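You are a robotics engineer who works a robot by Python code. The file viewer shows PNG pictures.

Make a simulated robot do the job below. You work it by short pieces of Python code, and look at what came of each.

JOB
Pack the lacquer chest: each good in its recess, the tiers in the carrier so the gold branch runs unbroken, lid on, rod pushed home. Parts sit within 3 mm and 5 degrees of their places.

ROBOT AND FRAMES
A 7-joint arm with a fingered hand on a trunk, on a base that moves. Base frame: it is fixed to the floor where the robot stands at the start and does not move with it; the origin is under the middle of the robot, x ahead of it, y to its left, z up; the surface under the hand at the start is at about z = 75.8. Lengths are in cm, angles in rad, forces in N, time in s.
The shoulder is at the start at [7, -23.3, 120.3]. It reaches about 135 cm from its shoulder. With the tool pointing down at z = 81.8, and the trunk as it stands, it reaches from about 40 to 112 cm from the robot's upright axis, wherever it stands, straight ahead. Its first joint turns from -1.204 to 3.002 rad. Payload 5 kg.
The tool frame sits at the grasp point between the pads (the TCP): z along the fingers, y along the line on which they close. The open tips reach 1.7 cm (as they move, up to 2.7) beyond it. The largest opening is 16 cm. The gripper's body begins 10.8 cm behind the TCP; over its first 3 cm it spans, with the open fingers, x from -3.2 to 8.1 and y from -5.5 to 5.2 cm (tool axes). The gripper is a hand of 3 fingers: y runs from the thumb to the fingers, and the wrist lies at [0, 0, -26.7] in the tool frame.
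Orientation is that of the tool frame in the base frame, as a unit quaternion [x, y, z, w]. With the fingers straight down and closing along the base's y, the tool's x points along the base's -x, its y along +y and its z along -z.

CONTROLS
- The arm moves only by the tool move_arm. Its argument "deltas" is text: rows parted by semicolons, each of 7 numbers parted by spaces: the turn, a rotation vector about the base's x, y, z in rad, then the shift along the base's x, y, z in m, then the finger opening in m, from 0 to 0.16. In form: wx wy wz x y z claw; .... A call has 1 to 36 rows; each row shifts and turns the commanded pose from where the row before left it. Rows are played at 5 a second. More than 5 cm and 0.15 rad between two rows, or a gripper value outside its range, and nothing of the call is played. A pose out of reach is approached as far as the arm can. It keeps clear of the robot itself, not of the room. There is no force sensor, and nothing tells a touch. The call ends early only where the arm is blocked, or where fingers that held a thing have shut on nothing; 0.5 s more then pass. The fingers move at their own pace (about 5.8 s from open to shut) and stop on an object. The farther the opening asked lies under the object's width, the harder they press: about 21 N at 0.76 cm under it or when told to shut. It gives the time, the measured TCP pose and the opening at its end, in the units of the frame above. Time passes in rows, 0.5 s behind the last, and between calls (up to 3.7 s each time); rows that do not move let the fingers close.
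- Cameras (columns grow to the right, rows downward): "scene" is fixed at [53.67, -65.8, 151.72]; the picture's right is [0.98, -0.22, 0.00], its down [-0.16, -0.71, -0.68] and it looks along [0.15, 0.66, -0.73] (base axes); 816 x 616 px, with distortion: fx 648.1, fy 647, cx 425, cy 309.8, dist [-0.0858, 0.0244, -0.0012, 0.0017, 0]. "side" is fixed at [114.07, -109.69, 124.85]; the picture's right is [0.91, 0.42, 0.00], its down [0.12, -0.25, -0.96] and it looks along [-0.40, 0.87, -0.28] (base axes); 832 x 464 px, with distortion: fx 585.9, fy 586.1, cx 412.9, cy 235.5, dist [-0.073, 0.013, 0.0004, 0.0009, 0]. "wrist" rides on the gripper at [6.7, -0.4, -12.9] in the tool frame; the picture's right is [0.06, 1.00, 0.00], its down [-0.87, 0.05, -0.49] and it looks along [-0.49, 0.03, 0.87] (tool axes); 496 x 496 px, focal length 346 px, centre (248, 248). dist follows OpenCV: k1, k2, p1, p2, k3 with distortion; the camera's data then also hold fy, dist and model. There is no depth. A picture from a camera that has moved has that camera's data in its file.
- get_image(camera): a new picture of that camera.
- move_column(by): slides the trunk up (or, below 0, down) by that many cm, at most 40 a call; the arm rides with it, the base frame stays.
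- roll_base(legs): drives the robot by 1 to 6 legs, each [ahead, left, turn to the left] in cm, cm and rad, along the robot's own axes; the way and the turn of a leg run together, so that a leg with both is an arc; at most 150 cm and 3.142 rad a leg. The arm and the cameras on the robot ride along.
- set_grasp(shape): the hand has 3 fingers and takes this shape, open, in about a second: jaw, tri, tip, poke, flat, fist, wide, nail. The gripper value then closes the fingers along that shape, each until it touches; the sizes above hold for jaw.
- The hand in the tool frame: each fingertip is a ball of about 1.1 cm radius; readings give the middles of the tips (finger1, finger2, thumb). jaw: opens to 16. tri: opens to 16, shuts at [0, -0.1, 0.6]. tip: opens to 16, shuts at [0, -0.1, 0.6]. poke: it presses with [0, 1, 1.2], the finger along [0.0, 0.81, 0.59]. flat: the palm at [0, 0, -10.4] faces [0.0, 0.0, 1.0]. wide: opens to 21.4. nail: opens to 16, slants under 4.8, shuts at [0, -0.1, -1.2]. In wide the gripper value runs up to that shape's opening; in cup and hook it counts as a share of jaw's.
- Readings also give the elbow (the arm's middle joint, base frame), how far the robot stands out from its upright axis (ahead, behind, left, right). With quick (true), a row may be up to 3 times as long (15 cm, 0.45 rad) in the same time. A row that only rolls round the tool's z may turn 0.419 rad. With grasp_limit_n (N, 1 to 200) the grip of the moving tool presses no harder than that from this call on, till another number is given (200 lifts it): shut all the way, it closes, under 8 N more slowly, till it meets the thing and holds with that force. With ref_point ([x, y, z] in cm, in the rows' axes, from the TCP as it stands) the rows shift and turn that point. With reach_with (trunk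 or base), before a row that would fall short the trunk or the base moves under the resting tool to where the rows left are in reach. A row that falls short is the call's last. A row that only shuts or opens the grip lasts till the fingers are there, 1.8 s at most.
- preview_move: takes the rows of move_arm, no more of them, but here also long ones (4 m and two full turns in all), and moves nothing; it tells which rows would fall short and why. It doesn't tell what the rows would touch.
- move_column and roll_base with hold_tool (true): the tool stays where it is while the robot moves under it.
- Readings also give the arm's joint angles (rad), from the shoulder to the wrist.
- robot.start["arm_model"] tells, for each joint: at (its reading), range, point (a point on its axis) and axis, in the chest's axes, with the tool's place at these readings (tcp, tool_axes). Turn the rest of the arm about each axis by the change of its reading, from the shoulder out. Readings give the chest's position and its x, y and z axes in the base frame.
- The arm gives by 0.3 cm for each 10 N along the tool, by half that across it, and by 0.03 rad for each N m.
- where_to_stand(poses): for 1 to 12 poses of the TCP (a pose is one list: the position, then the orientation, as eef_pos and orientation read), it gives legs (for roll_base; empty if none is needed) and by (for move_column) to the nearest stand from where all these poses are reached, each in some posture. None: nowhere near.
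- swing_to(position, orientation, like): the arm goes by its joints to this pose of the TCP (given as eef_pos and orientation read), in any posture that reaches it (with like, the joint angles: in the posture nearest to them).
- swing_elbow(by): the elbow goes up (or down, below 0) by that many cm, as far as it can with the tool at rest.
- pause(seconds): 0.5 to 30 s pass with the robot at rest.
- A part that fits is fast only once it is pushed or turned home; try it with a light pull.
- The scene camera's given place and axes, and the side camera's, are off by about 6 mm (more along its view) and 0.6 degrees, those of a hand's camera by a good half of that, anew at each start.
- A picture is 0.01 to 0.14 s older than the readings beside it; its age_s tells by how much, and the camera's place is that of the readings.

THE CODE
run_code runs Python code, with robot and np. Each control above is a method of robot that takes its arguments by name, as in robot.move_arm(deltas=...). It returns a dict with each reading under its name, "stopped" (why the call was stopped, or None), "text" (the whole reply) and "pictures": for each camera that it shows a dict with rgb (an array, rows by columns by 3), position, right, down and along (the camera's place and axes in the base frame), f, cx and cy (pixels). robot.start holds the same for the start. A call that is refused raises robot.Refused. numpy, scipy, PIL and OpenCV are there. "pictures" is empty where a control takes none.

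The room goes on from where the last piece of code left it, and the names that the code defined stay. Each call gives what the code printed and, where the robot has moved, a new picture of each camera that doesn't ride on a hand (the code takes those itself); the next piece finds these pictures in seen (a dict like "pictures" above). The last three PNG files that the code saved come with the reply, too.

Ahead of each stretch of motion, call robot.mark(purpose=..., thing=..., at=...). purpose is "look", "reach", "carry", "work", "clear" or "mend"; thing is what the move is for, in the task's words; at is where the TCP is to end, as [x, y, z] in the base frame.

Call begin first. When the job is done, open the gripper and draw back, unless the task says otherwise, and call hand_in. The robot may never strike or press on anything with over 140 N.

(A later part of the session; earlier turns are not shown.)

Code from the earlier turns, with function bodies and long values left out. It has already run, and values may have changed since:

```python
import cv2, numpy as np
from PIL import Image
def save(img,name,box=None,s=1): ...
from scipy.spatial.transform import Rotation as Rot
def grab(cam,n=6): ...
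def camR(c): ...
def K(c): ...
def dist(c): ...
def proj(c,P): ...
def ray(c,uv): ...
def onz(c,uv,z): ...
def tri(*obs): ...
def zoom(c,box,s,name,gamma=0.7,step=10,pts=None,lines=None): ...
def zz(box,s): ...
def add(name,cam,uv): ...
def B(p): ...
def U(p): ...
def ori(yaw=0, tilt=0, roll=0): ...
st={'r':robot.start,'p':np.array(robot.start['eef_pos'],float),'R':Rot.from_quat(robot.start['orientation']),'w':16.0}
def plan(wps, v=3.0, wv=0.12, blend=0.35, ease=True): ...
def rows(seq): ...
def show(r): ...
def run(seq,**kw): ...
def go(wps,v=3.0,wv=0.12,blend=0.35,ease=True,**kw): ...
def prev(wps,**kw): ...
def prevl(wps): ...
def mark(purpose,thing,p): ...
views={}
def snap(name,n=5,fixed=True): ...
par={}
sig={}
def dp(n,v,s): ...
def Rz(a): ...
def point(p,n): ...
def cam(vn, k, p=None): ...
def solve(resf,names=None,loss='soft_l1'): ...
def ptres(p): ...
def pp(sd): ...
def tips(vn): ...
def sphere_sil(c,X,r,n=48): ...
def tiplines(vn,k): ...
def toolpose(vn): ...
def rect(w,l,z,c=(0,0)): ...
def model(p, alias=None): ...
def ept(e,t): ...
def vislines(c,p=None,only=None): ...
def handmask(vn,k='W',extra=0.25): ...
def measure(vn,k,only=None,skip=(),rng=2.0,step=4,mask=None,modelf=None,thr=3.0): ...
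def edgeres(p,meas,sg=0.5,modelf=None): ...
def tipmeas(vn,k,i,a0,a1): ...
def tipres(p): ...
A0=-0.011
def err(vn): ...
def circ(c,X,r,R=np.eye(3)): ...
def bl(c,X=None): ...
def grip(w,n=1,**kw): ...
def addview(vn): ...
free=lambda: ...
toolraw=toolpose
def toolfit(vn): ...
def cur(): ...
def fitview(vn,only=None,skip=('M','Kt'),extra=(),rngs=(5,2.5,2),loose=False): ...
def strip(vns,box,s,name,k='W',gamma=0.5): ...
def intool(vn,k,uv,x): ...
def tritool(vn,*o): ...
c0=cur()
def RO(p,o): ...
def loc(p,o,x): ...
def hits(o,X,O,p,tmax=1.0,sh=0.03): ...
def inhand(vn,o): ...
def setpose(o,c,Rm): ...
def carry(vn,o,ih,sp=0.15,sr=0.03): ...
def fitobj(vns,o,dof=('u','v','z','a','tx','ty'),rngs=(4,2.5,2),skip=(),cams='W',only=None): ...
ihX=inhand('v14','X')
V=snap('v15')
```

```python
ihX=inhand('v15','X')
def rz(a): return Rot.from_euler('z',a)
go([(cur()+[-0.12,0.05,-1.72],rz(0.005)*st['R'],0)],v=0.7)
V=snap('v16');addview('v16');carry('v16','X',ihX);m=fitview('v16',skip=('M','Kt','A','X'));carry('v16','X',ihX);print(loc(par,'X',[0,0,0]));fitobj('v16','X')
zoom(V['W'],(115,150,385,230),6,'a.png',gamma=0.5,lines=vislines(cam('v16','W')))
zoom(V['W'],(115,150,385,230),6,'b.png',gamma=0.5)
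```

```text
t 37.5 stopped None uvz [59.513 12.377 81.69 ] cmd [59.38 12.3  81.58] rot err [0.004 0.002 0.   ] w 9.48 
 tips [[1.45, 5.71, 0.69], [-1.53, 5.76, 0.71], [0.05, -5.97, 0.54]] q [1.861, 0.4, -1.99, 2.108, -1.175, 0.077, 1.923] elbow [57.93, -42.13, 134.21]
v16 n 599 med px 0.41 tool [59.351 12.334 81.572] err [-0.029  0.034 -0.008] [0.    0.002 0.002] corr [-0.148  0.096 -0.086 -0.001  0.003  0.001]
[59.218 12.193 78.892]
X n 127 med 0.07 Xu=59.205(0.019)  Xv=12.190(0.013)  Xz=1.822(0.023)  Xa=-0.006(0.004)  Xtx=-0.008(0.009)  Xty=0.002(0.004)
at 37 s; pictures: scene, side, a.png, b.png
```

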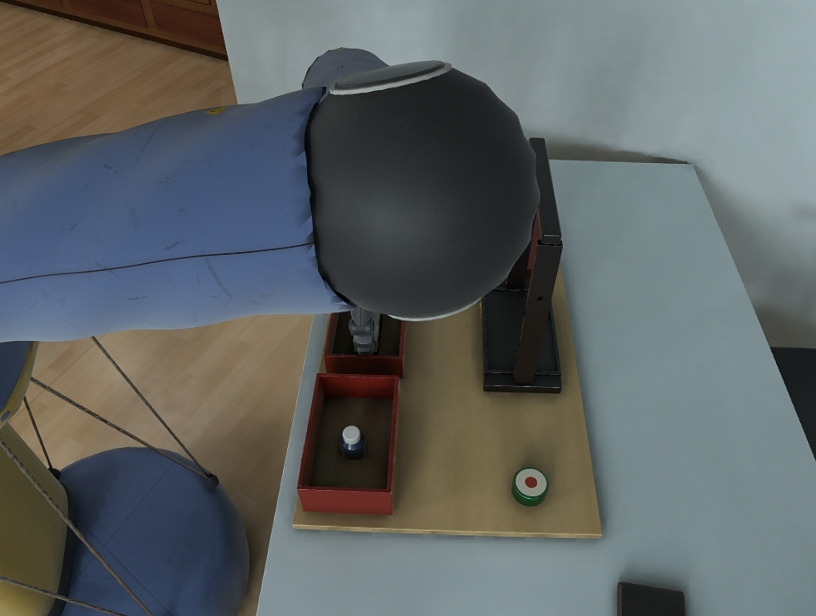

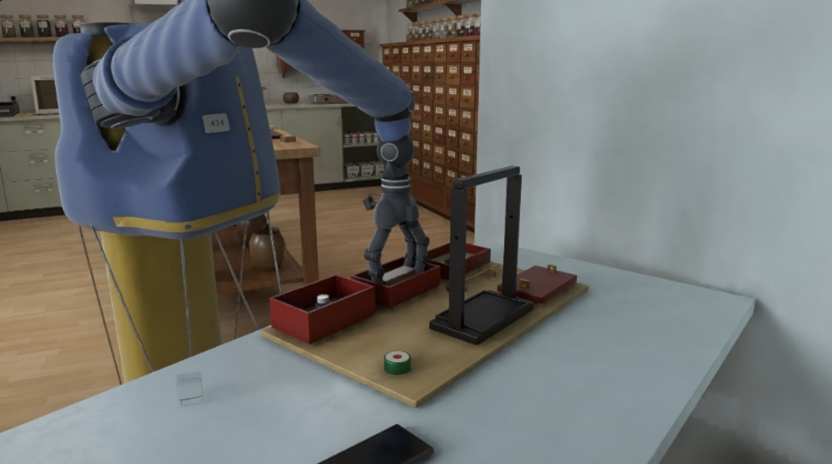

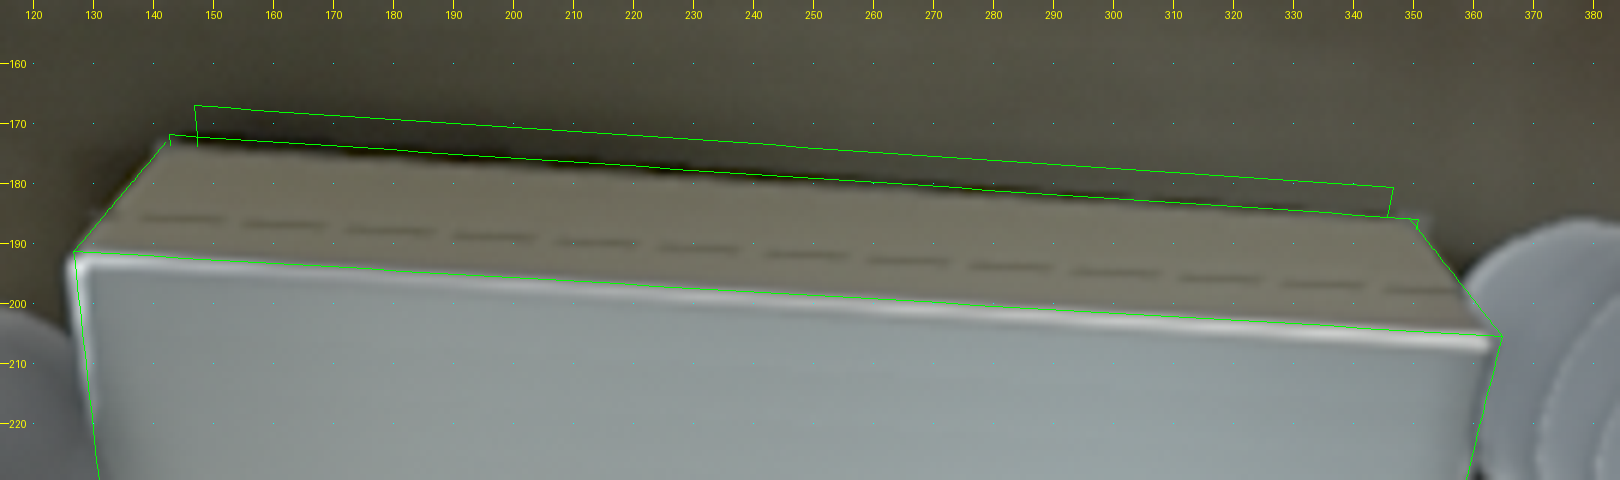

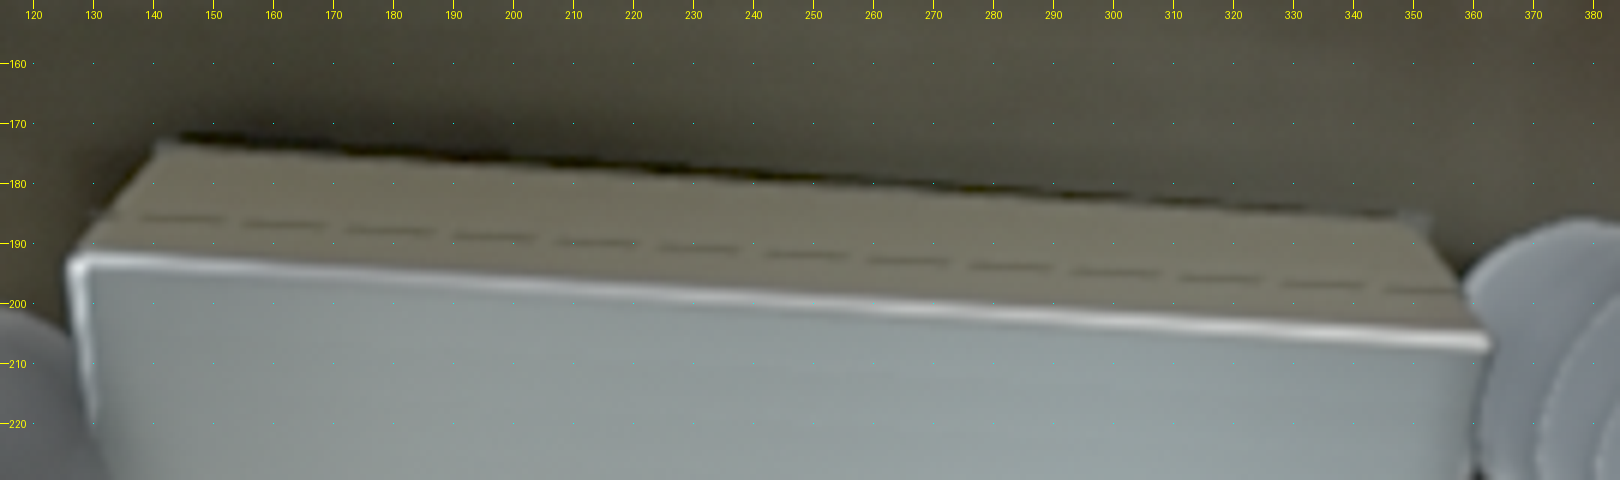

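```python
c0=cur();Rn=rz(-0.003)*st['R']
run([(B(c0+d),Rn,0) for d in ([0.09,0.09,0],[0.09,0.09,-0.08],[0.09,0.09,-0.25],[0.09,0.09,-0.45],[0.09,0.09,-0.62])])
V=snap('v17');addview('v17');carry('v17','X',ihX);m=fitview('v17',skip=('M','Kt','A','X'));carry('v17','X',ihX);print(loc(par,'X',[0,0,0]));fitobj('v17','X')
zoom(V['W'],(115,150,385,280),6,'b.png',gamma=0.5)
zoom(V['D'],(345,220,450,320),9,'a.png',gamma=0.5)
```

```text
t 38.6 stopped None uvz [59.508 12.438 81.2  ] cmd [59.47 12.39 80.96] rot err [0.006 0.003 0.003] w 9.49 
 tips [[1.45, 5.71, 0.69], [-1.5, 5.68, 0.66], [0.05, -5.97, 0.54]] q [1.854, 0.396, -1.993, 2.103, -1.173, 0.068, 1.922] elbow [58.49, -41.89, 133.59]
v17 n 585 med px 0.33 tool [59.41  12.49  81.158] err [-0.06   0.1    0.198] [0.001 0.001 0.005] corr [-0.043  0.115  0.026 -0.001  0.004  0.002]
[59.278 12.35  78.478]
X n 124 med 0.05 Xu=59.266(0.020)  Xv=12.351(0.014)  Xz=1.396(0.025)  Xa=-0.006(0.004)  Xtx=-0.003(0.009)  Xty=0.008(0.004)
at 39 s; pictures: scene, side, b.png, a.png
```

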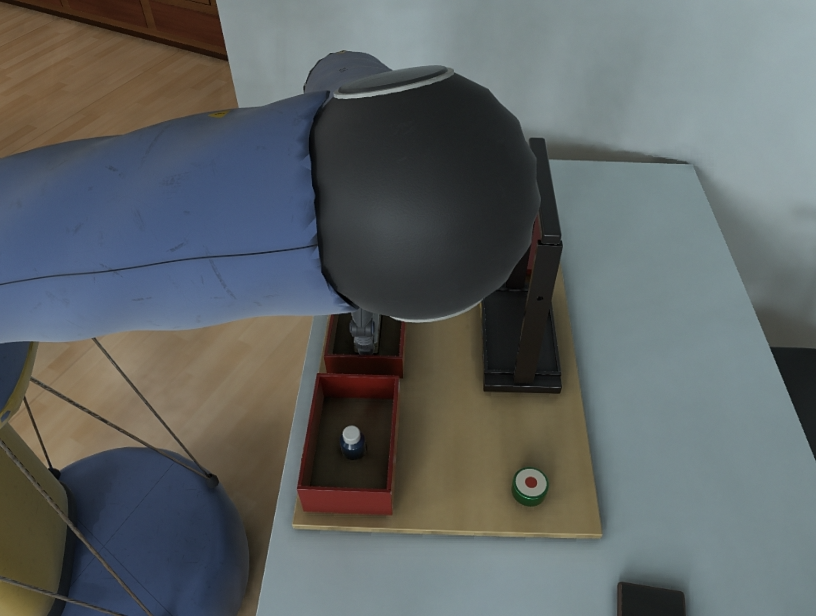

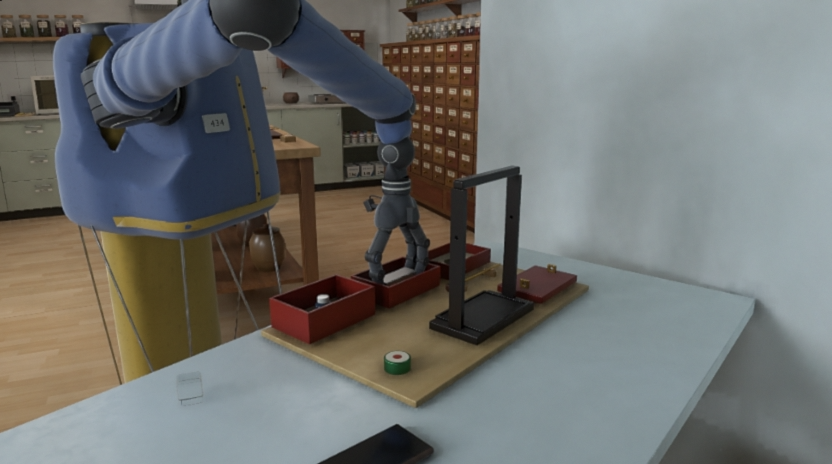

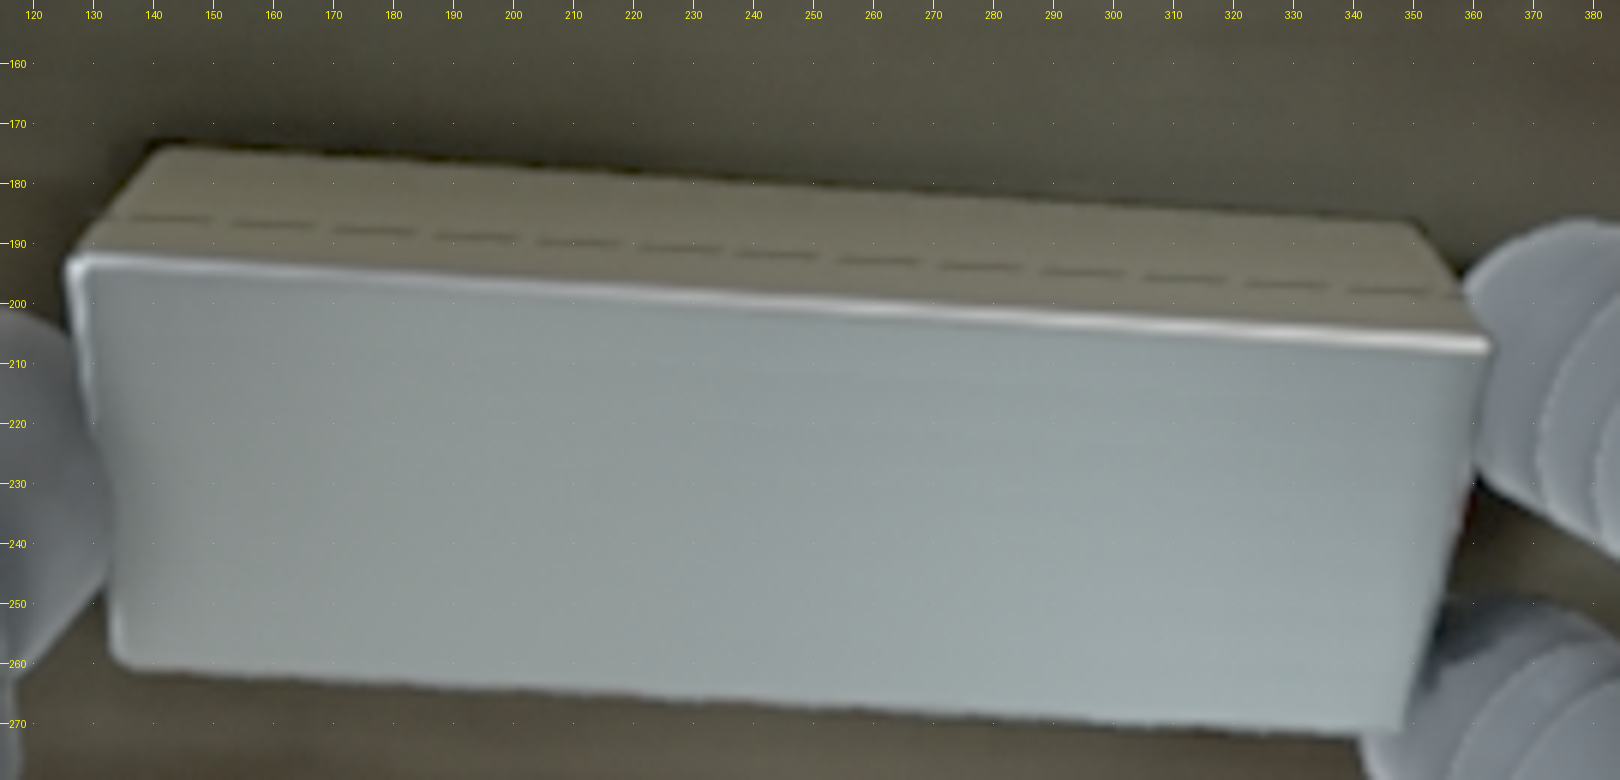

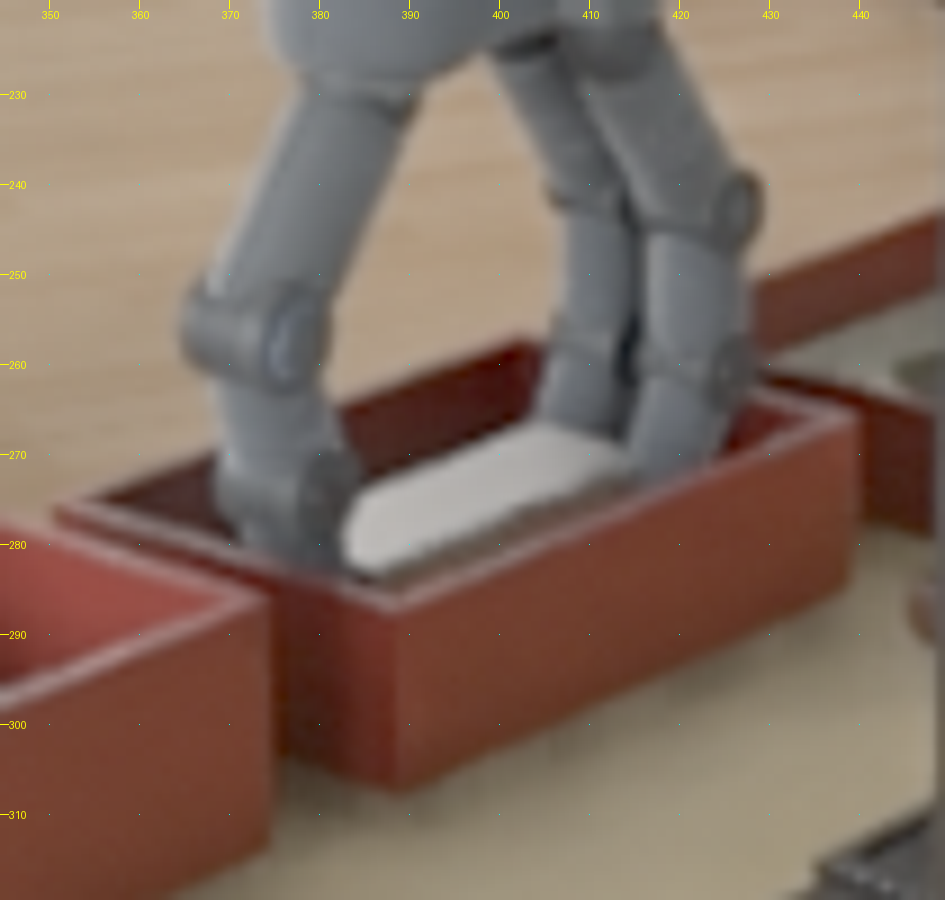

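```python
def zoomn(c,box,s):
    a=c['rgb'][box[1]:box[3],box[0]:box[2]];lo,hi=np.percentile(a,[0.5,97]);a=np.clip((a-lo)/(hi-lo),0,1)**0.8*255
    return np.array(Image.fromarray(a.astype(np.uint8)).resize((a.shape[1]*s,a.shape[0]*s),Image.BICUBIC))
Image.fromarray(np.vstack([np.hstack([zoomn(views[vn]['W'],(125,160,165,186),16),zoomn(views[vn]['W'],(325,172,365,198),16)]) for vn in('v16','v17')])).save('a.png')
for vn in('v15','v16','v17'): print(vn,toolraw(vn)[0]-U(views[vn]['cmd'][0]),views[vn]['r']['chest position'],views[vn]['r']['trunk travel left (down, up)'])
d=np.abs(views['v17']['W']['rgb']-views['v16']['W']['rgb'])*5
zoom(d,(0,0,496,496),2,'b.png',step=0)
```

```text
v15 [ 0.074 -0.015  0.065] [0.66, -0.34, 120.17] [-59.3, 34.7]
v16 [0.146 0.023 0.083] [0.65, -0.35, 120.17] [-59.3, 34.7]
v17 [0.016 0.056 0.177] [0.65, -0.35, 120.17] [-59.3, 34.7]
at 39 s; pictures: a.png, b.png
```

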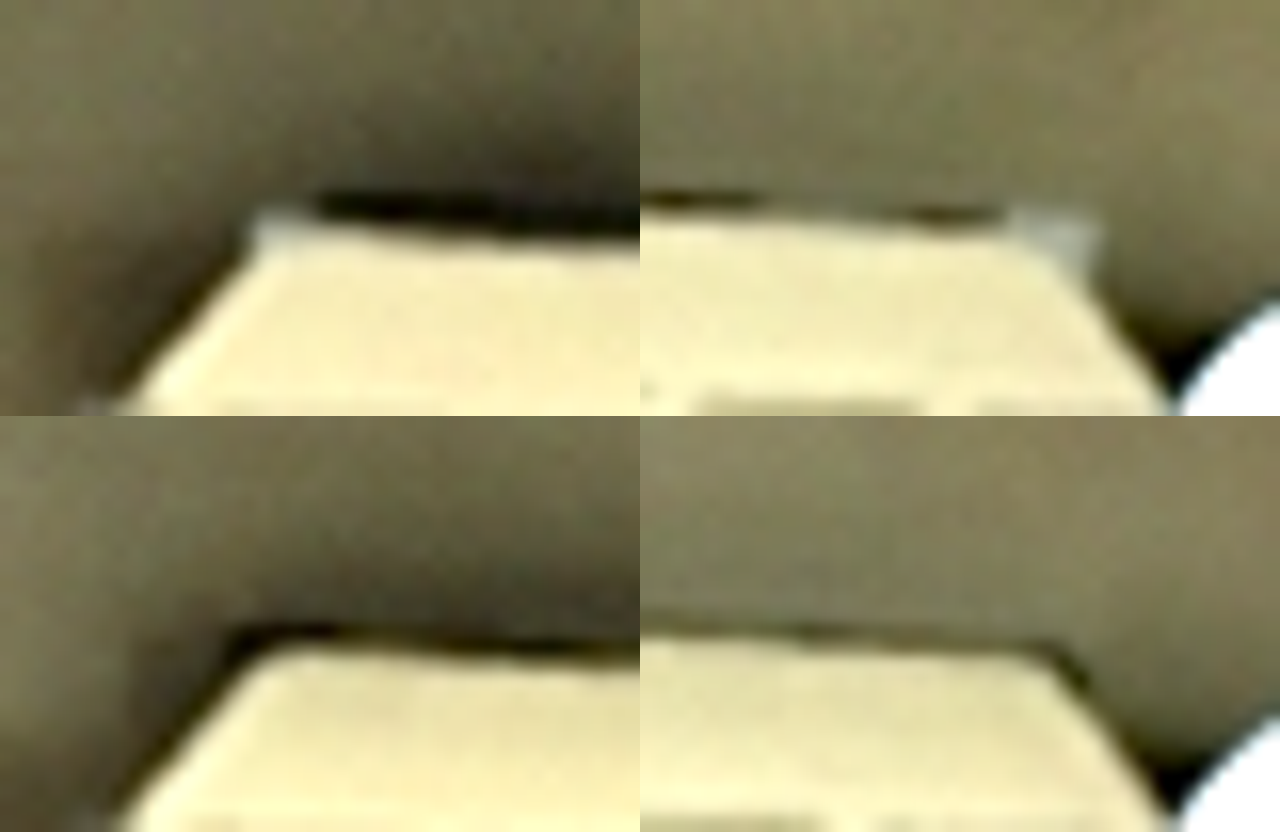

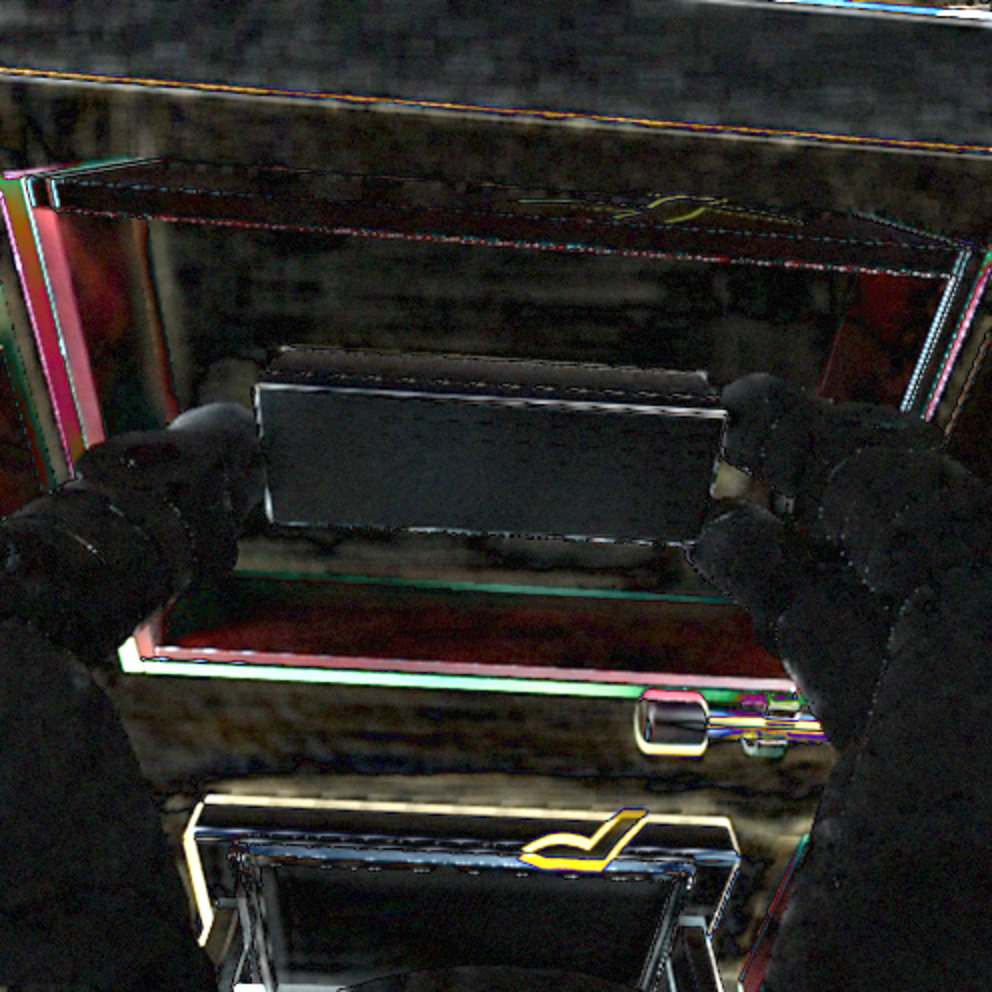

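```python
c0=cur()
run([(B(c0+d),st['R'],0) for d in ([0,-0.02,-0.17],[0,-0.02,-0.35])])
V=snap('v18');addview('v18');carry('v18','X',ihX);m=fitview('v18',skip=('M','Kt','A','X'));carry('v18','X',ihX);print(loc(par,'X',[0,0,0]));fitobj('v18','X')
zoom(V['W'],(115,150,385,280),6,'b.png',gamma=0.5)
```

```text
t 39.2 stopped None uvz [59.632 12.356 80.65 ] cmd [59.47 12.37 80.61] rot err [0.007 0.005 0.005] w 9.48 
 tips [[1.45, 5.71, 0.69], [-1.5, 5.67, 0.69], [0.05, -5.97, 0.54]] q [1.847, 0.4, -1.995, 2.103, -1.169, 0.059, 1.918] elbow [58.44, -41.96, 133.54]
v18 n 584 med px 0.40 tool [59.469 12.384 80.746] err [-0.001  0.014  0.136] [0.004 0.003 0.001] corr [ 0.012  0.154 -0.117 -0.003  0.005  0.   ]
[59.333 12.254 78.066]
X n 126 med 0.05 Xu=59.316(0.020)  Xv=12.238(0.015)  Xz=0.970(0.026)  Xa=-0.006(0.005)  Xtx=0.005(0.009)  Xty=0.011(0.004)
at 39 s; pictures: scene, side, b.png
```

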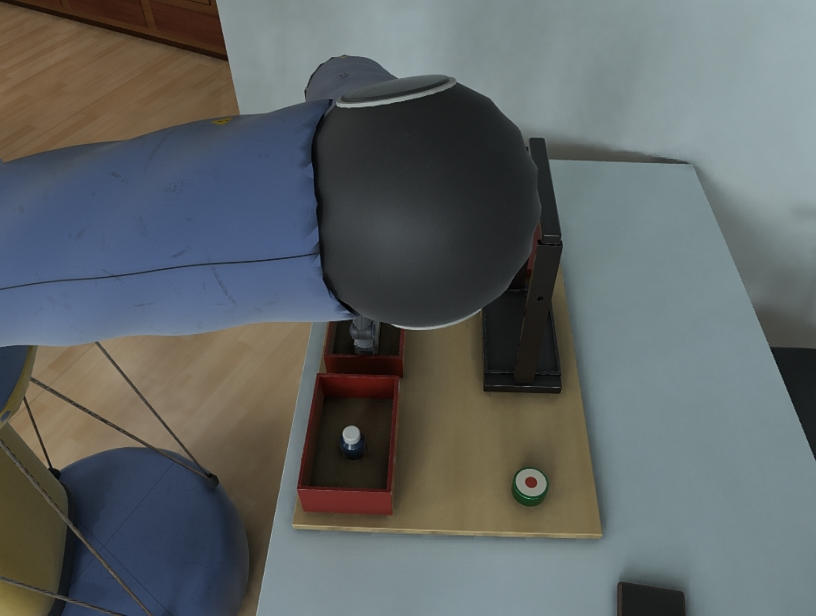

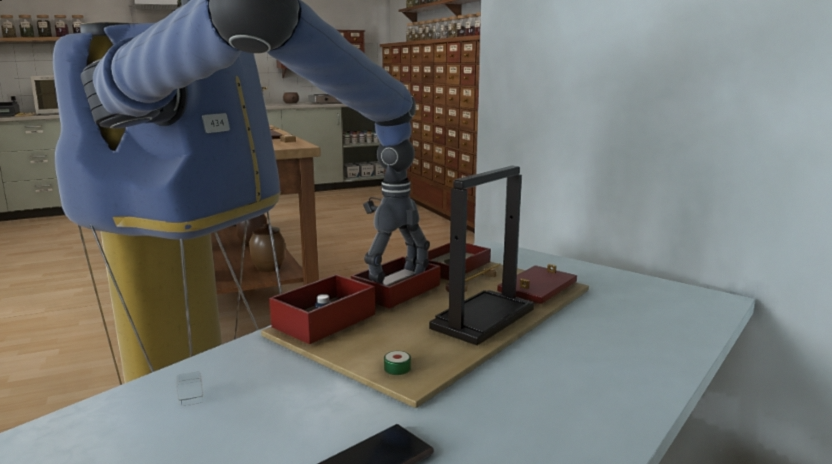

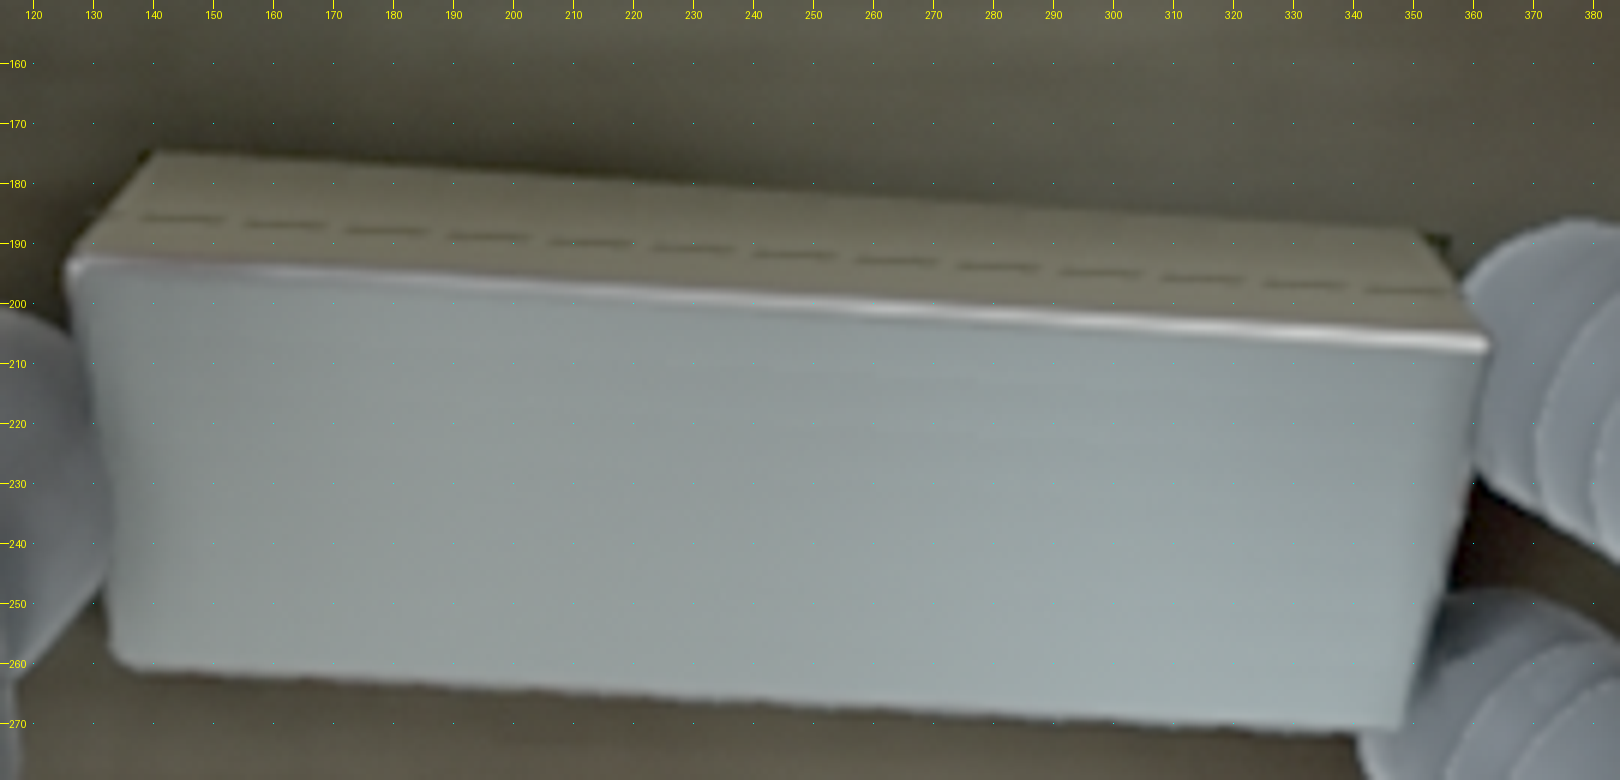

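```python
mark('clear','steel box (good)',(59.5,12.4,87))
grip(10.05)
V=snap('v19',fixed=False);addview('v19');m=fitview('v19',skip=('M','Kt','A','X'));carry('v19','X',ihX);par['Xz']=0.8;fitobj('v19','X')
go([(cur()+[0,0,1.5],None,10.5),((59.5,12.3,86),None,10.5)],v=2)
V=snap('v20');addview('v20');m=fitview('v20',skip=('M','Kt','A','X'));fitobj('v20','X')
mark('reach','green tin (good)',(81.4,-13.4,79.4))
go([((62,8,89),None,9.5),((69,-6,89),None,7.5),((81.35,-13.42,86),None,6.2),((81.35,-13.42,79.4),None,6)],v=3,blend=0.5)
V=snap('v21');addview('v21');m=fitview('v21',skip=('M','Kt','A','X'))
zoom(views['v20']['W'],(0,0,496,496),2.5,'a.png',step=20,lines=vislines(cam('v20','W'),only='BX'))
zoom(V['W'],(80,100,420,340),3,'b.png',step=20,lines=vislines(cam('v21','W'))+tiplines('v21','W'))
```

```text
t 40.3 stopped None uvz [59.624 12.385 80.62 ] cmd [59.47 12.37 80.61] rot err [0.005 0.005 0.005] w 10.05 
 tips [[1.53, 6.0, 0.66], [-1.52, 6.0, 0.72], [0.02, -6.3, 0.45]] q [1.847, 0.398, -1.995, 2.101, -1.169, 0.061, 1.918] elbow [58.73, -41.77, 133.34]
v19 n 574 med px 0.40 tool [59.444 12.254 80.696] err [-0.026 -0.116  0.086] [ 0.002  0.002 -0.003] corr [-0.049  0.047 -0.15  -0.003  0.008 -0.004]
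X n 137 med 0.08 Xu=59.279(0.018)  Xv=12.234(0.011)  Xz=0.879(0.023)  Xa=-0.007(0.004)  Xtx=0.006(0.009)  Xty=0.017(0.004)
t 41.7 stopped None uvz [59.624 12.508 86.   ] cmd [59.5 12.3 86. ] rot err [0.006 0.001 0.007] w 10.33 
 tips [[1.45, 6.32, 0.61], [-1.44, 6.31, 0.6], [-0.07, -6.5, 0.45]] q [1.915, 0.412, -1.953, 2.121, -1.203, 0.141, 1.93] elbow [57.2, -42.62, 136.4]
v20 n 708 med px 0.47 tool [59.553 12.064 85.922] err [ 0.053 -0.236 -0.078] [0.013 0.003 0.009] corr [-0.159 -0.229 -0.033 -0.001 -0.008 -0.001]
X n 123 med 0.11 Xu=59.208(0.027)  Xv=12.259(0.018)  Xz=0.649(0.032)  Xa=-0.002(0.005)  Xtx=-0.001(0.014)  Xty=0.026(0.008)
t 45.6 stopped None uvz [ 81.474 -13.205  79.54 ] cmd [ 81.35 -13.42  79.4 ] rot err [0.004 0.002 0.007] w 6.06 
 tips [[1.51, 4.07, 0.59], [-1.53, 4.14, 0.54], [-0.02, -4.19, 0.51]] q [1.902, 0.782, -2.169, 1.808, -1.168, 0.141, 1.239] elbow [47.3, -60.93, 131.9]
v21 n 91 med px 0.07 tool [ 81.32  -13.101  79.461] err [-0.03   0.319  0.061] [0.003 0.002 0.006] corr [-0.009  0.154  0.056  0.    -0.001  0.   ]
at 46 s; pictures: scene, side, a.png, b.png
```

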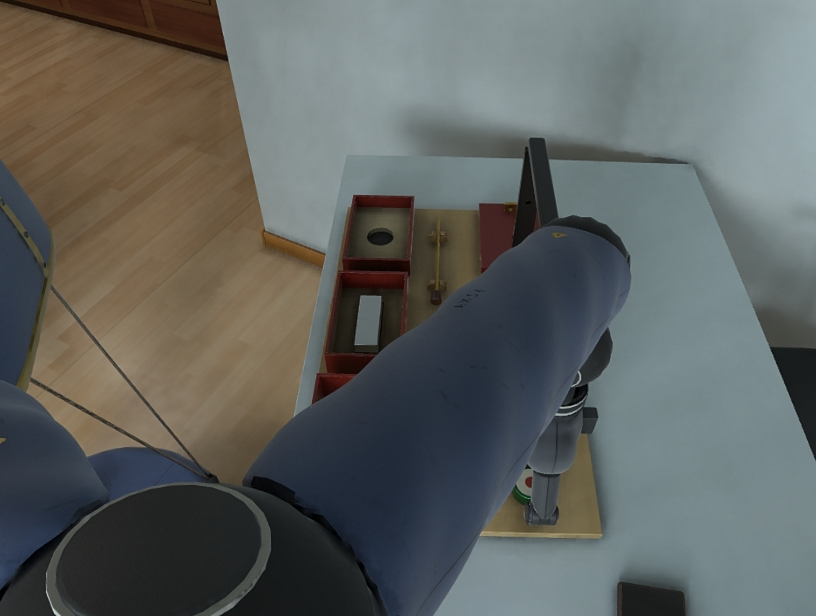

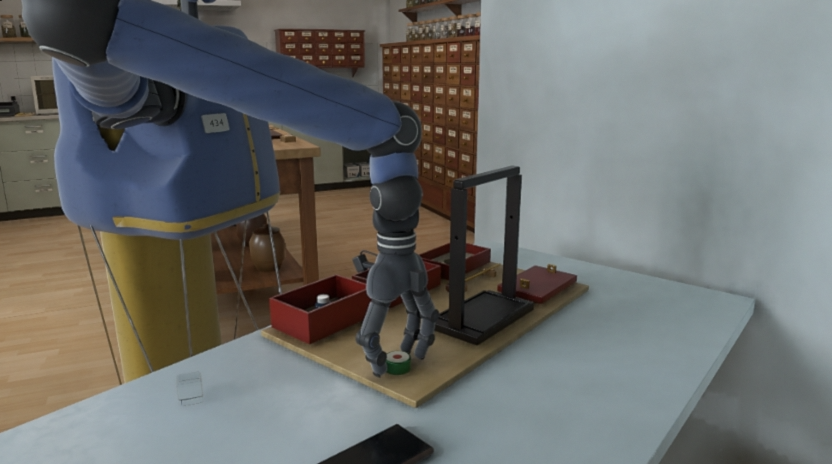

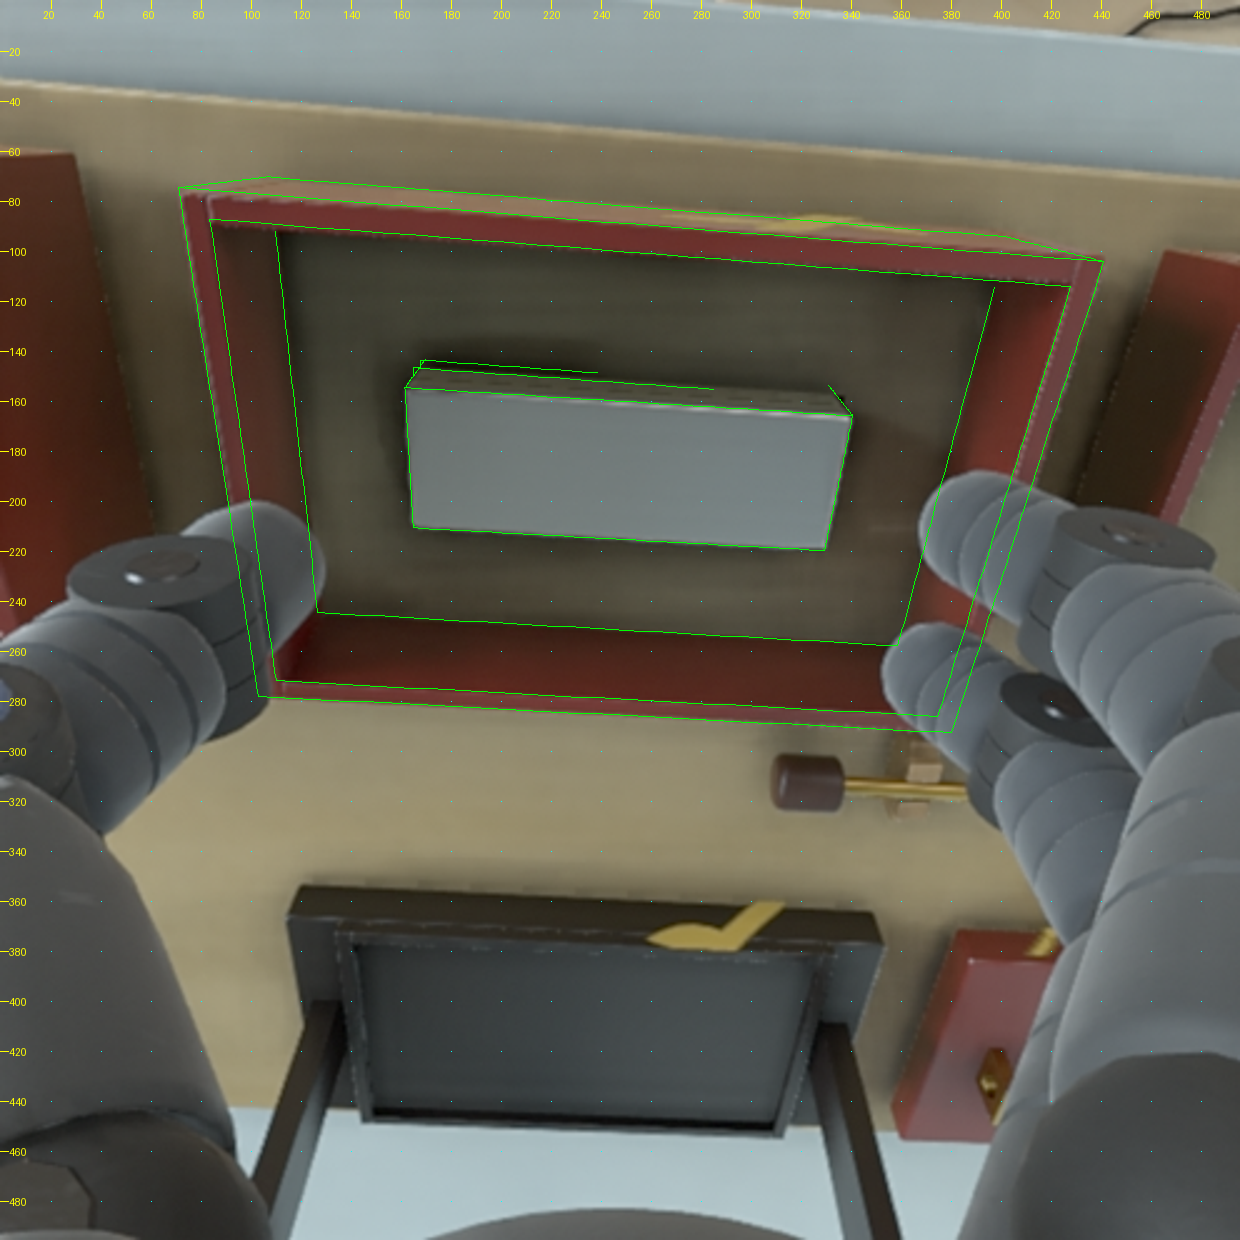

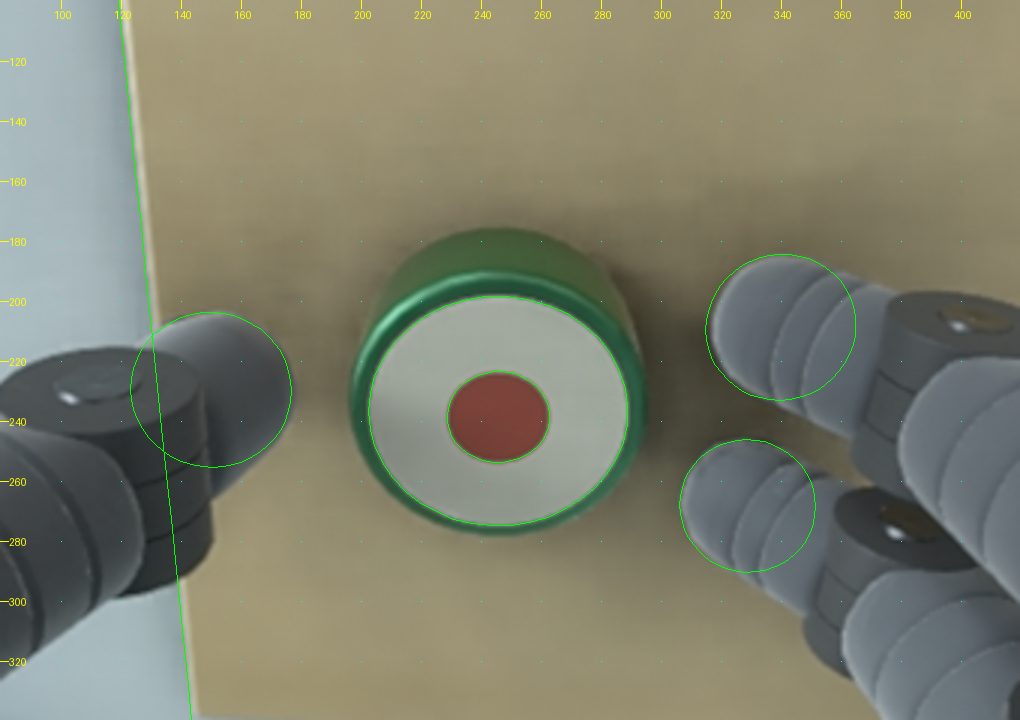

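```python
c0=cur()
run([(B(c0+[0.03,-0.12,-0.06]),st['R'],5.5),(B(c0+[0.05,-0.22,-0.1]),st['R'],5.0),(B(c0+[0.05,-0.22,-0.1]),st['R'],0)],grasp_limit_n=9)
V=snap('v22');addview('v22')
zoom(V['W'],(80,100,420,340),3,'b.png',step=20,lines=tiplines('v22','W'))
if 3<st['r']['width']<4.5:
    mark('carry','green tin (good)',(59.5,33,80.3))
    go([((80,-13,87),None,0),((68,-5,89),None,0),((60,27,89),None,0),((59.5,32.85,87),None,0),((59.5,32.85,82.3),None,0)],v=3,blend=0.5)
    V=snap('v23');addview('v23');m=fitview('v23',skip=('M','Kt','A','X','B','N'))
    zoom(V['W'],(0,0,496,496),3,'a.png',step=20,lines=vislines(cam('v23','W'))+tiplines('v23','W'))
```

```text
t 47.7 stopped None uvz [ 81.56  -13.421  79.25 ] cmd [ 81.4  -13.64  79.3 ] rot err [0.004 0.002 0.007] w 3.6 
 tips [[1.47, 2.99, 0.59], [-1.46, 2.81, 0.52], [0.04, -2.84, 0.41]] q [1.899, 0.787, -2.171, 1.805, -1.166, 0.14, 1.232] elbow [47.23, -61.12, 131.92]
t 53.2 stopped None uvz [59.748 33.119 82.19 ] cmd [59.5  32.85 82.3 ] rot err [0.002 0.    0.005] w 3.61 
 tips [[1.47, 2.99, 0.59], [-1.46, 2.81, 0.52], [0.04, -2.84, 0.41]] q [1.833, 0.049, -1.934, 1.756, -1.182, 0.188, 1.953] elbow [61.41, -22.87, 133.85]
v23 n 605 med px 0.43 tool [59.449 33.013 82.258] err [-0.051  0.163 -0.042] [-0.002 -0.001  0.003] corr [ 0.021  0.129 -0.101  0.     0.003  0.001]
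at 53 s; pictures: scene, side, b.png, a.png
```

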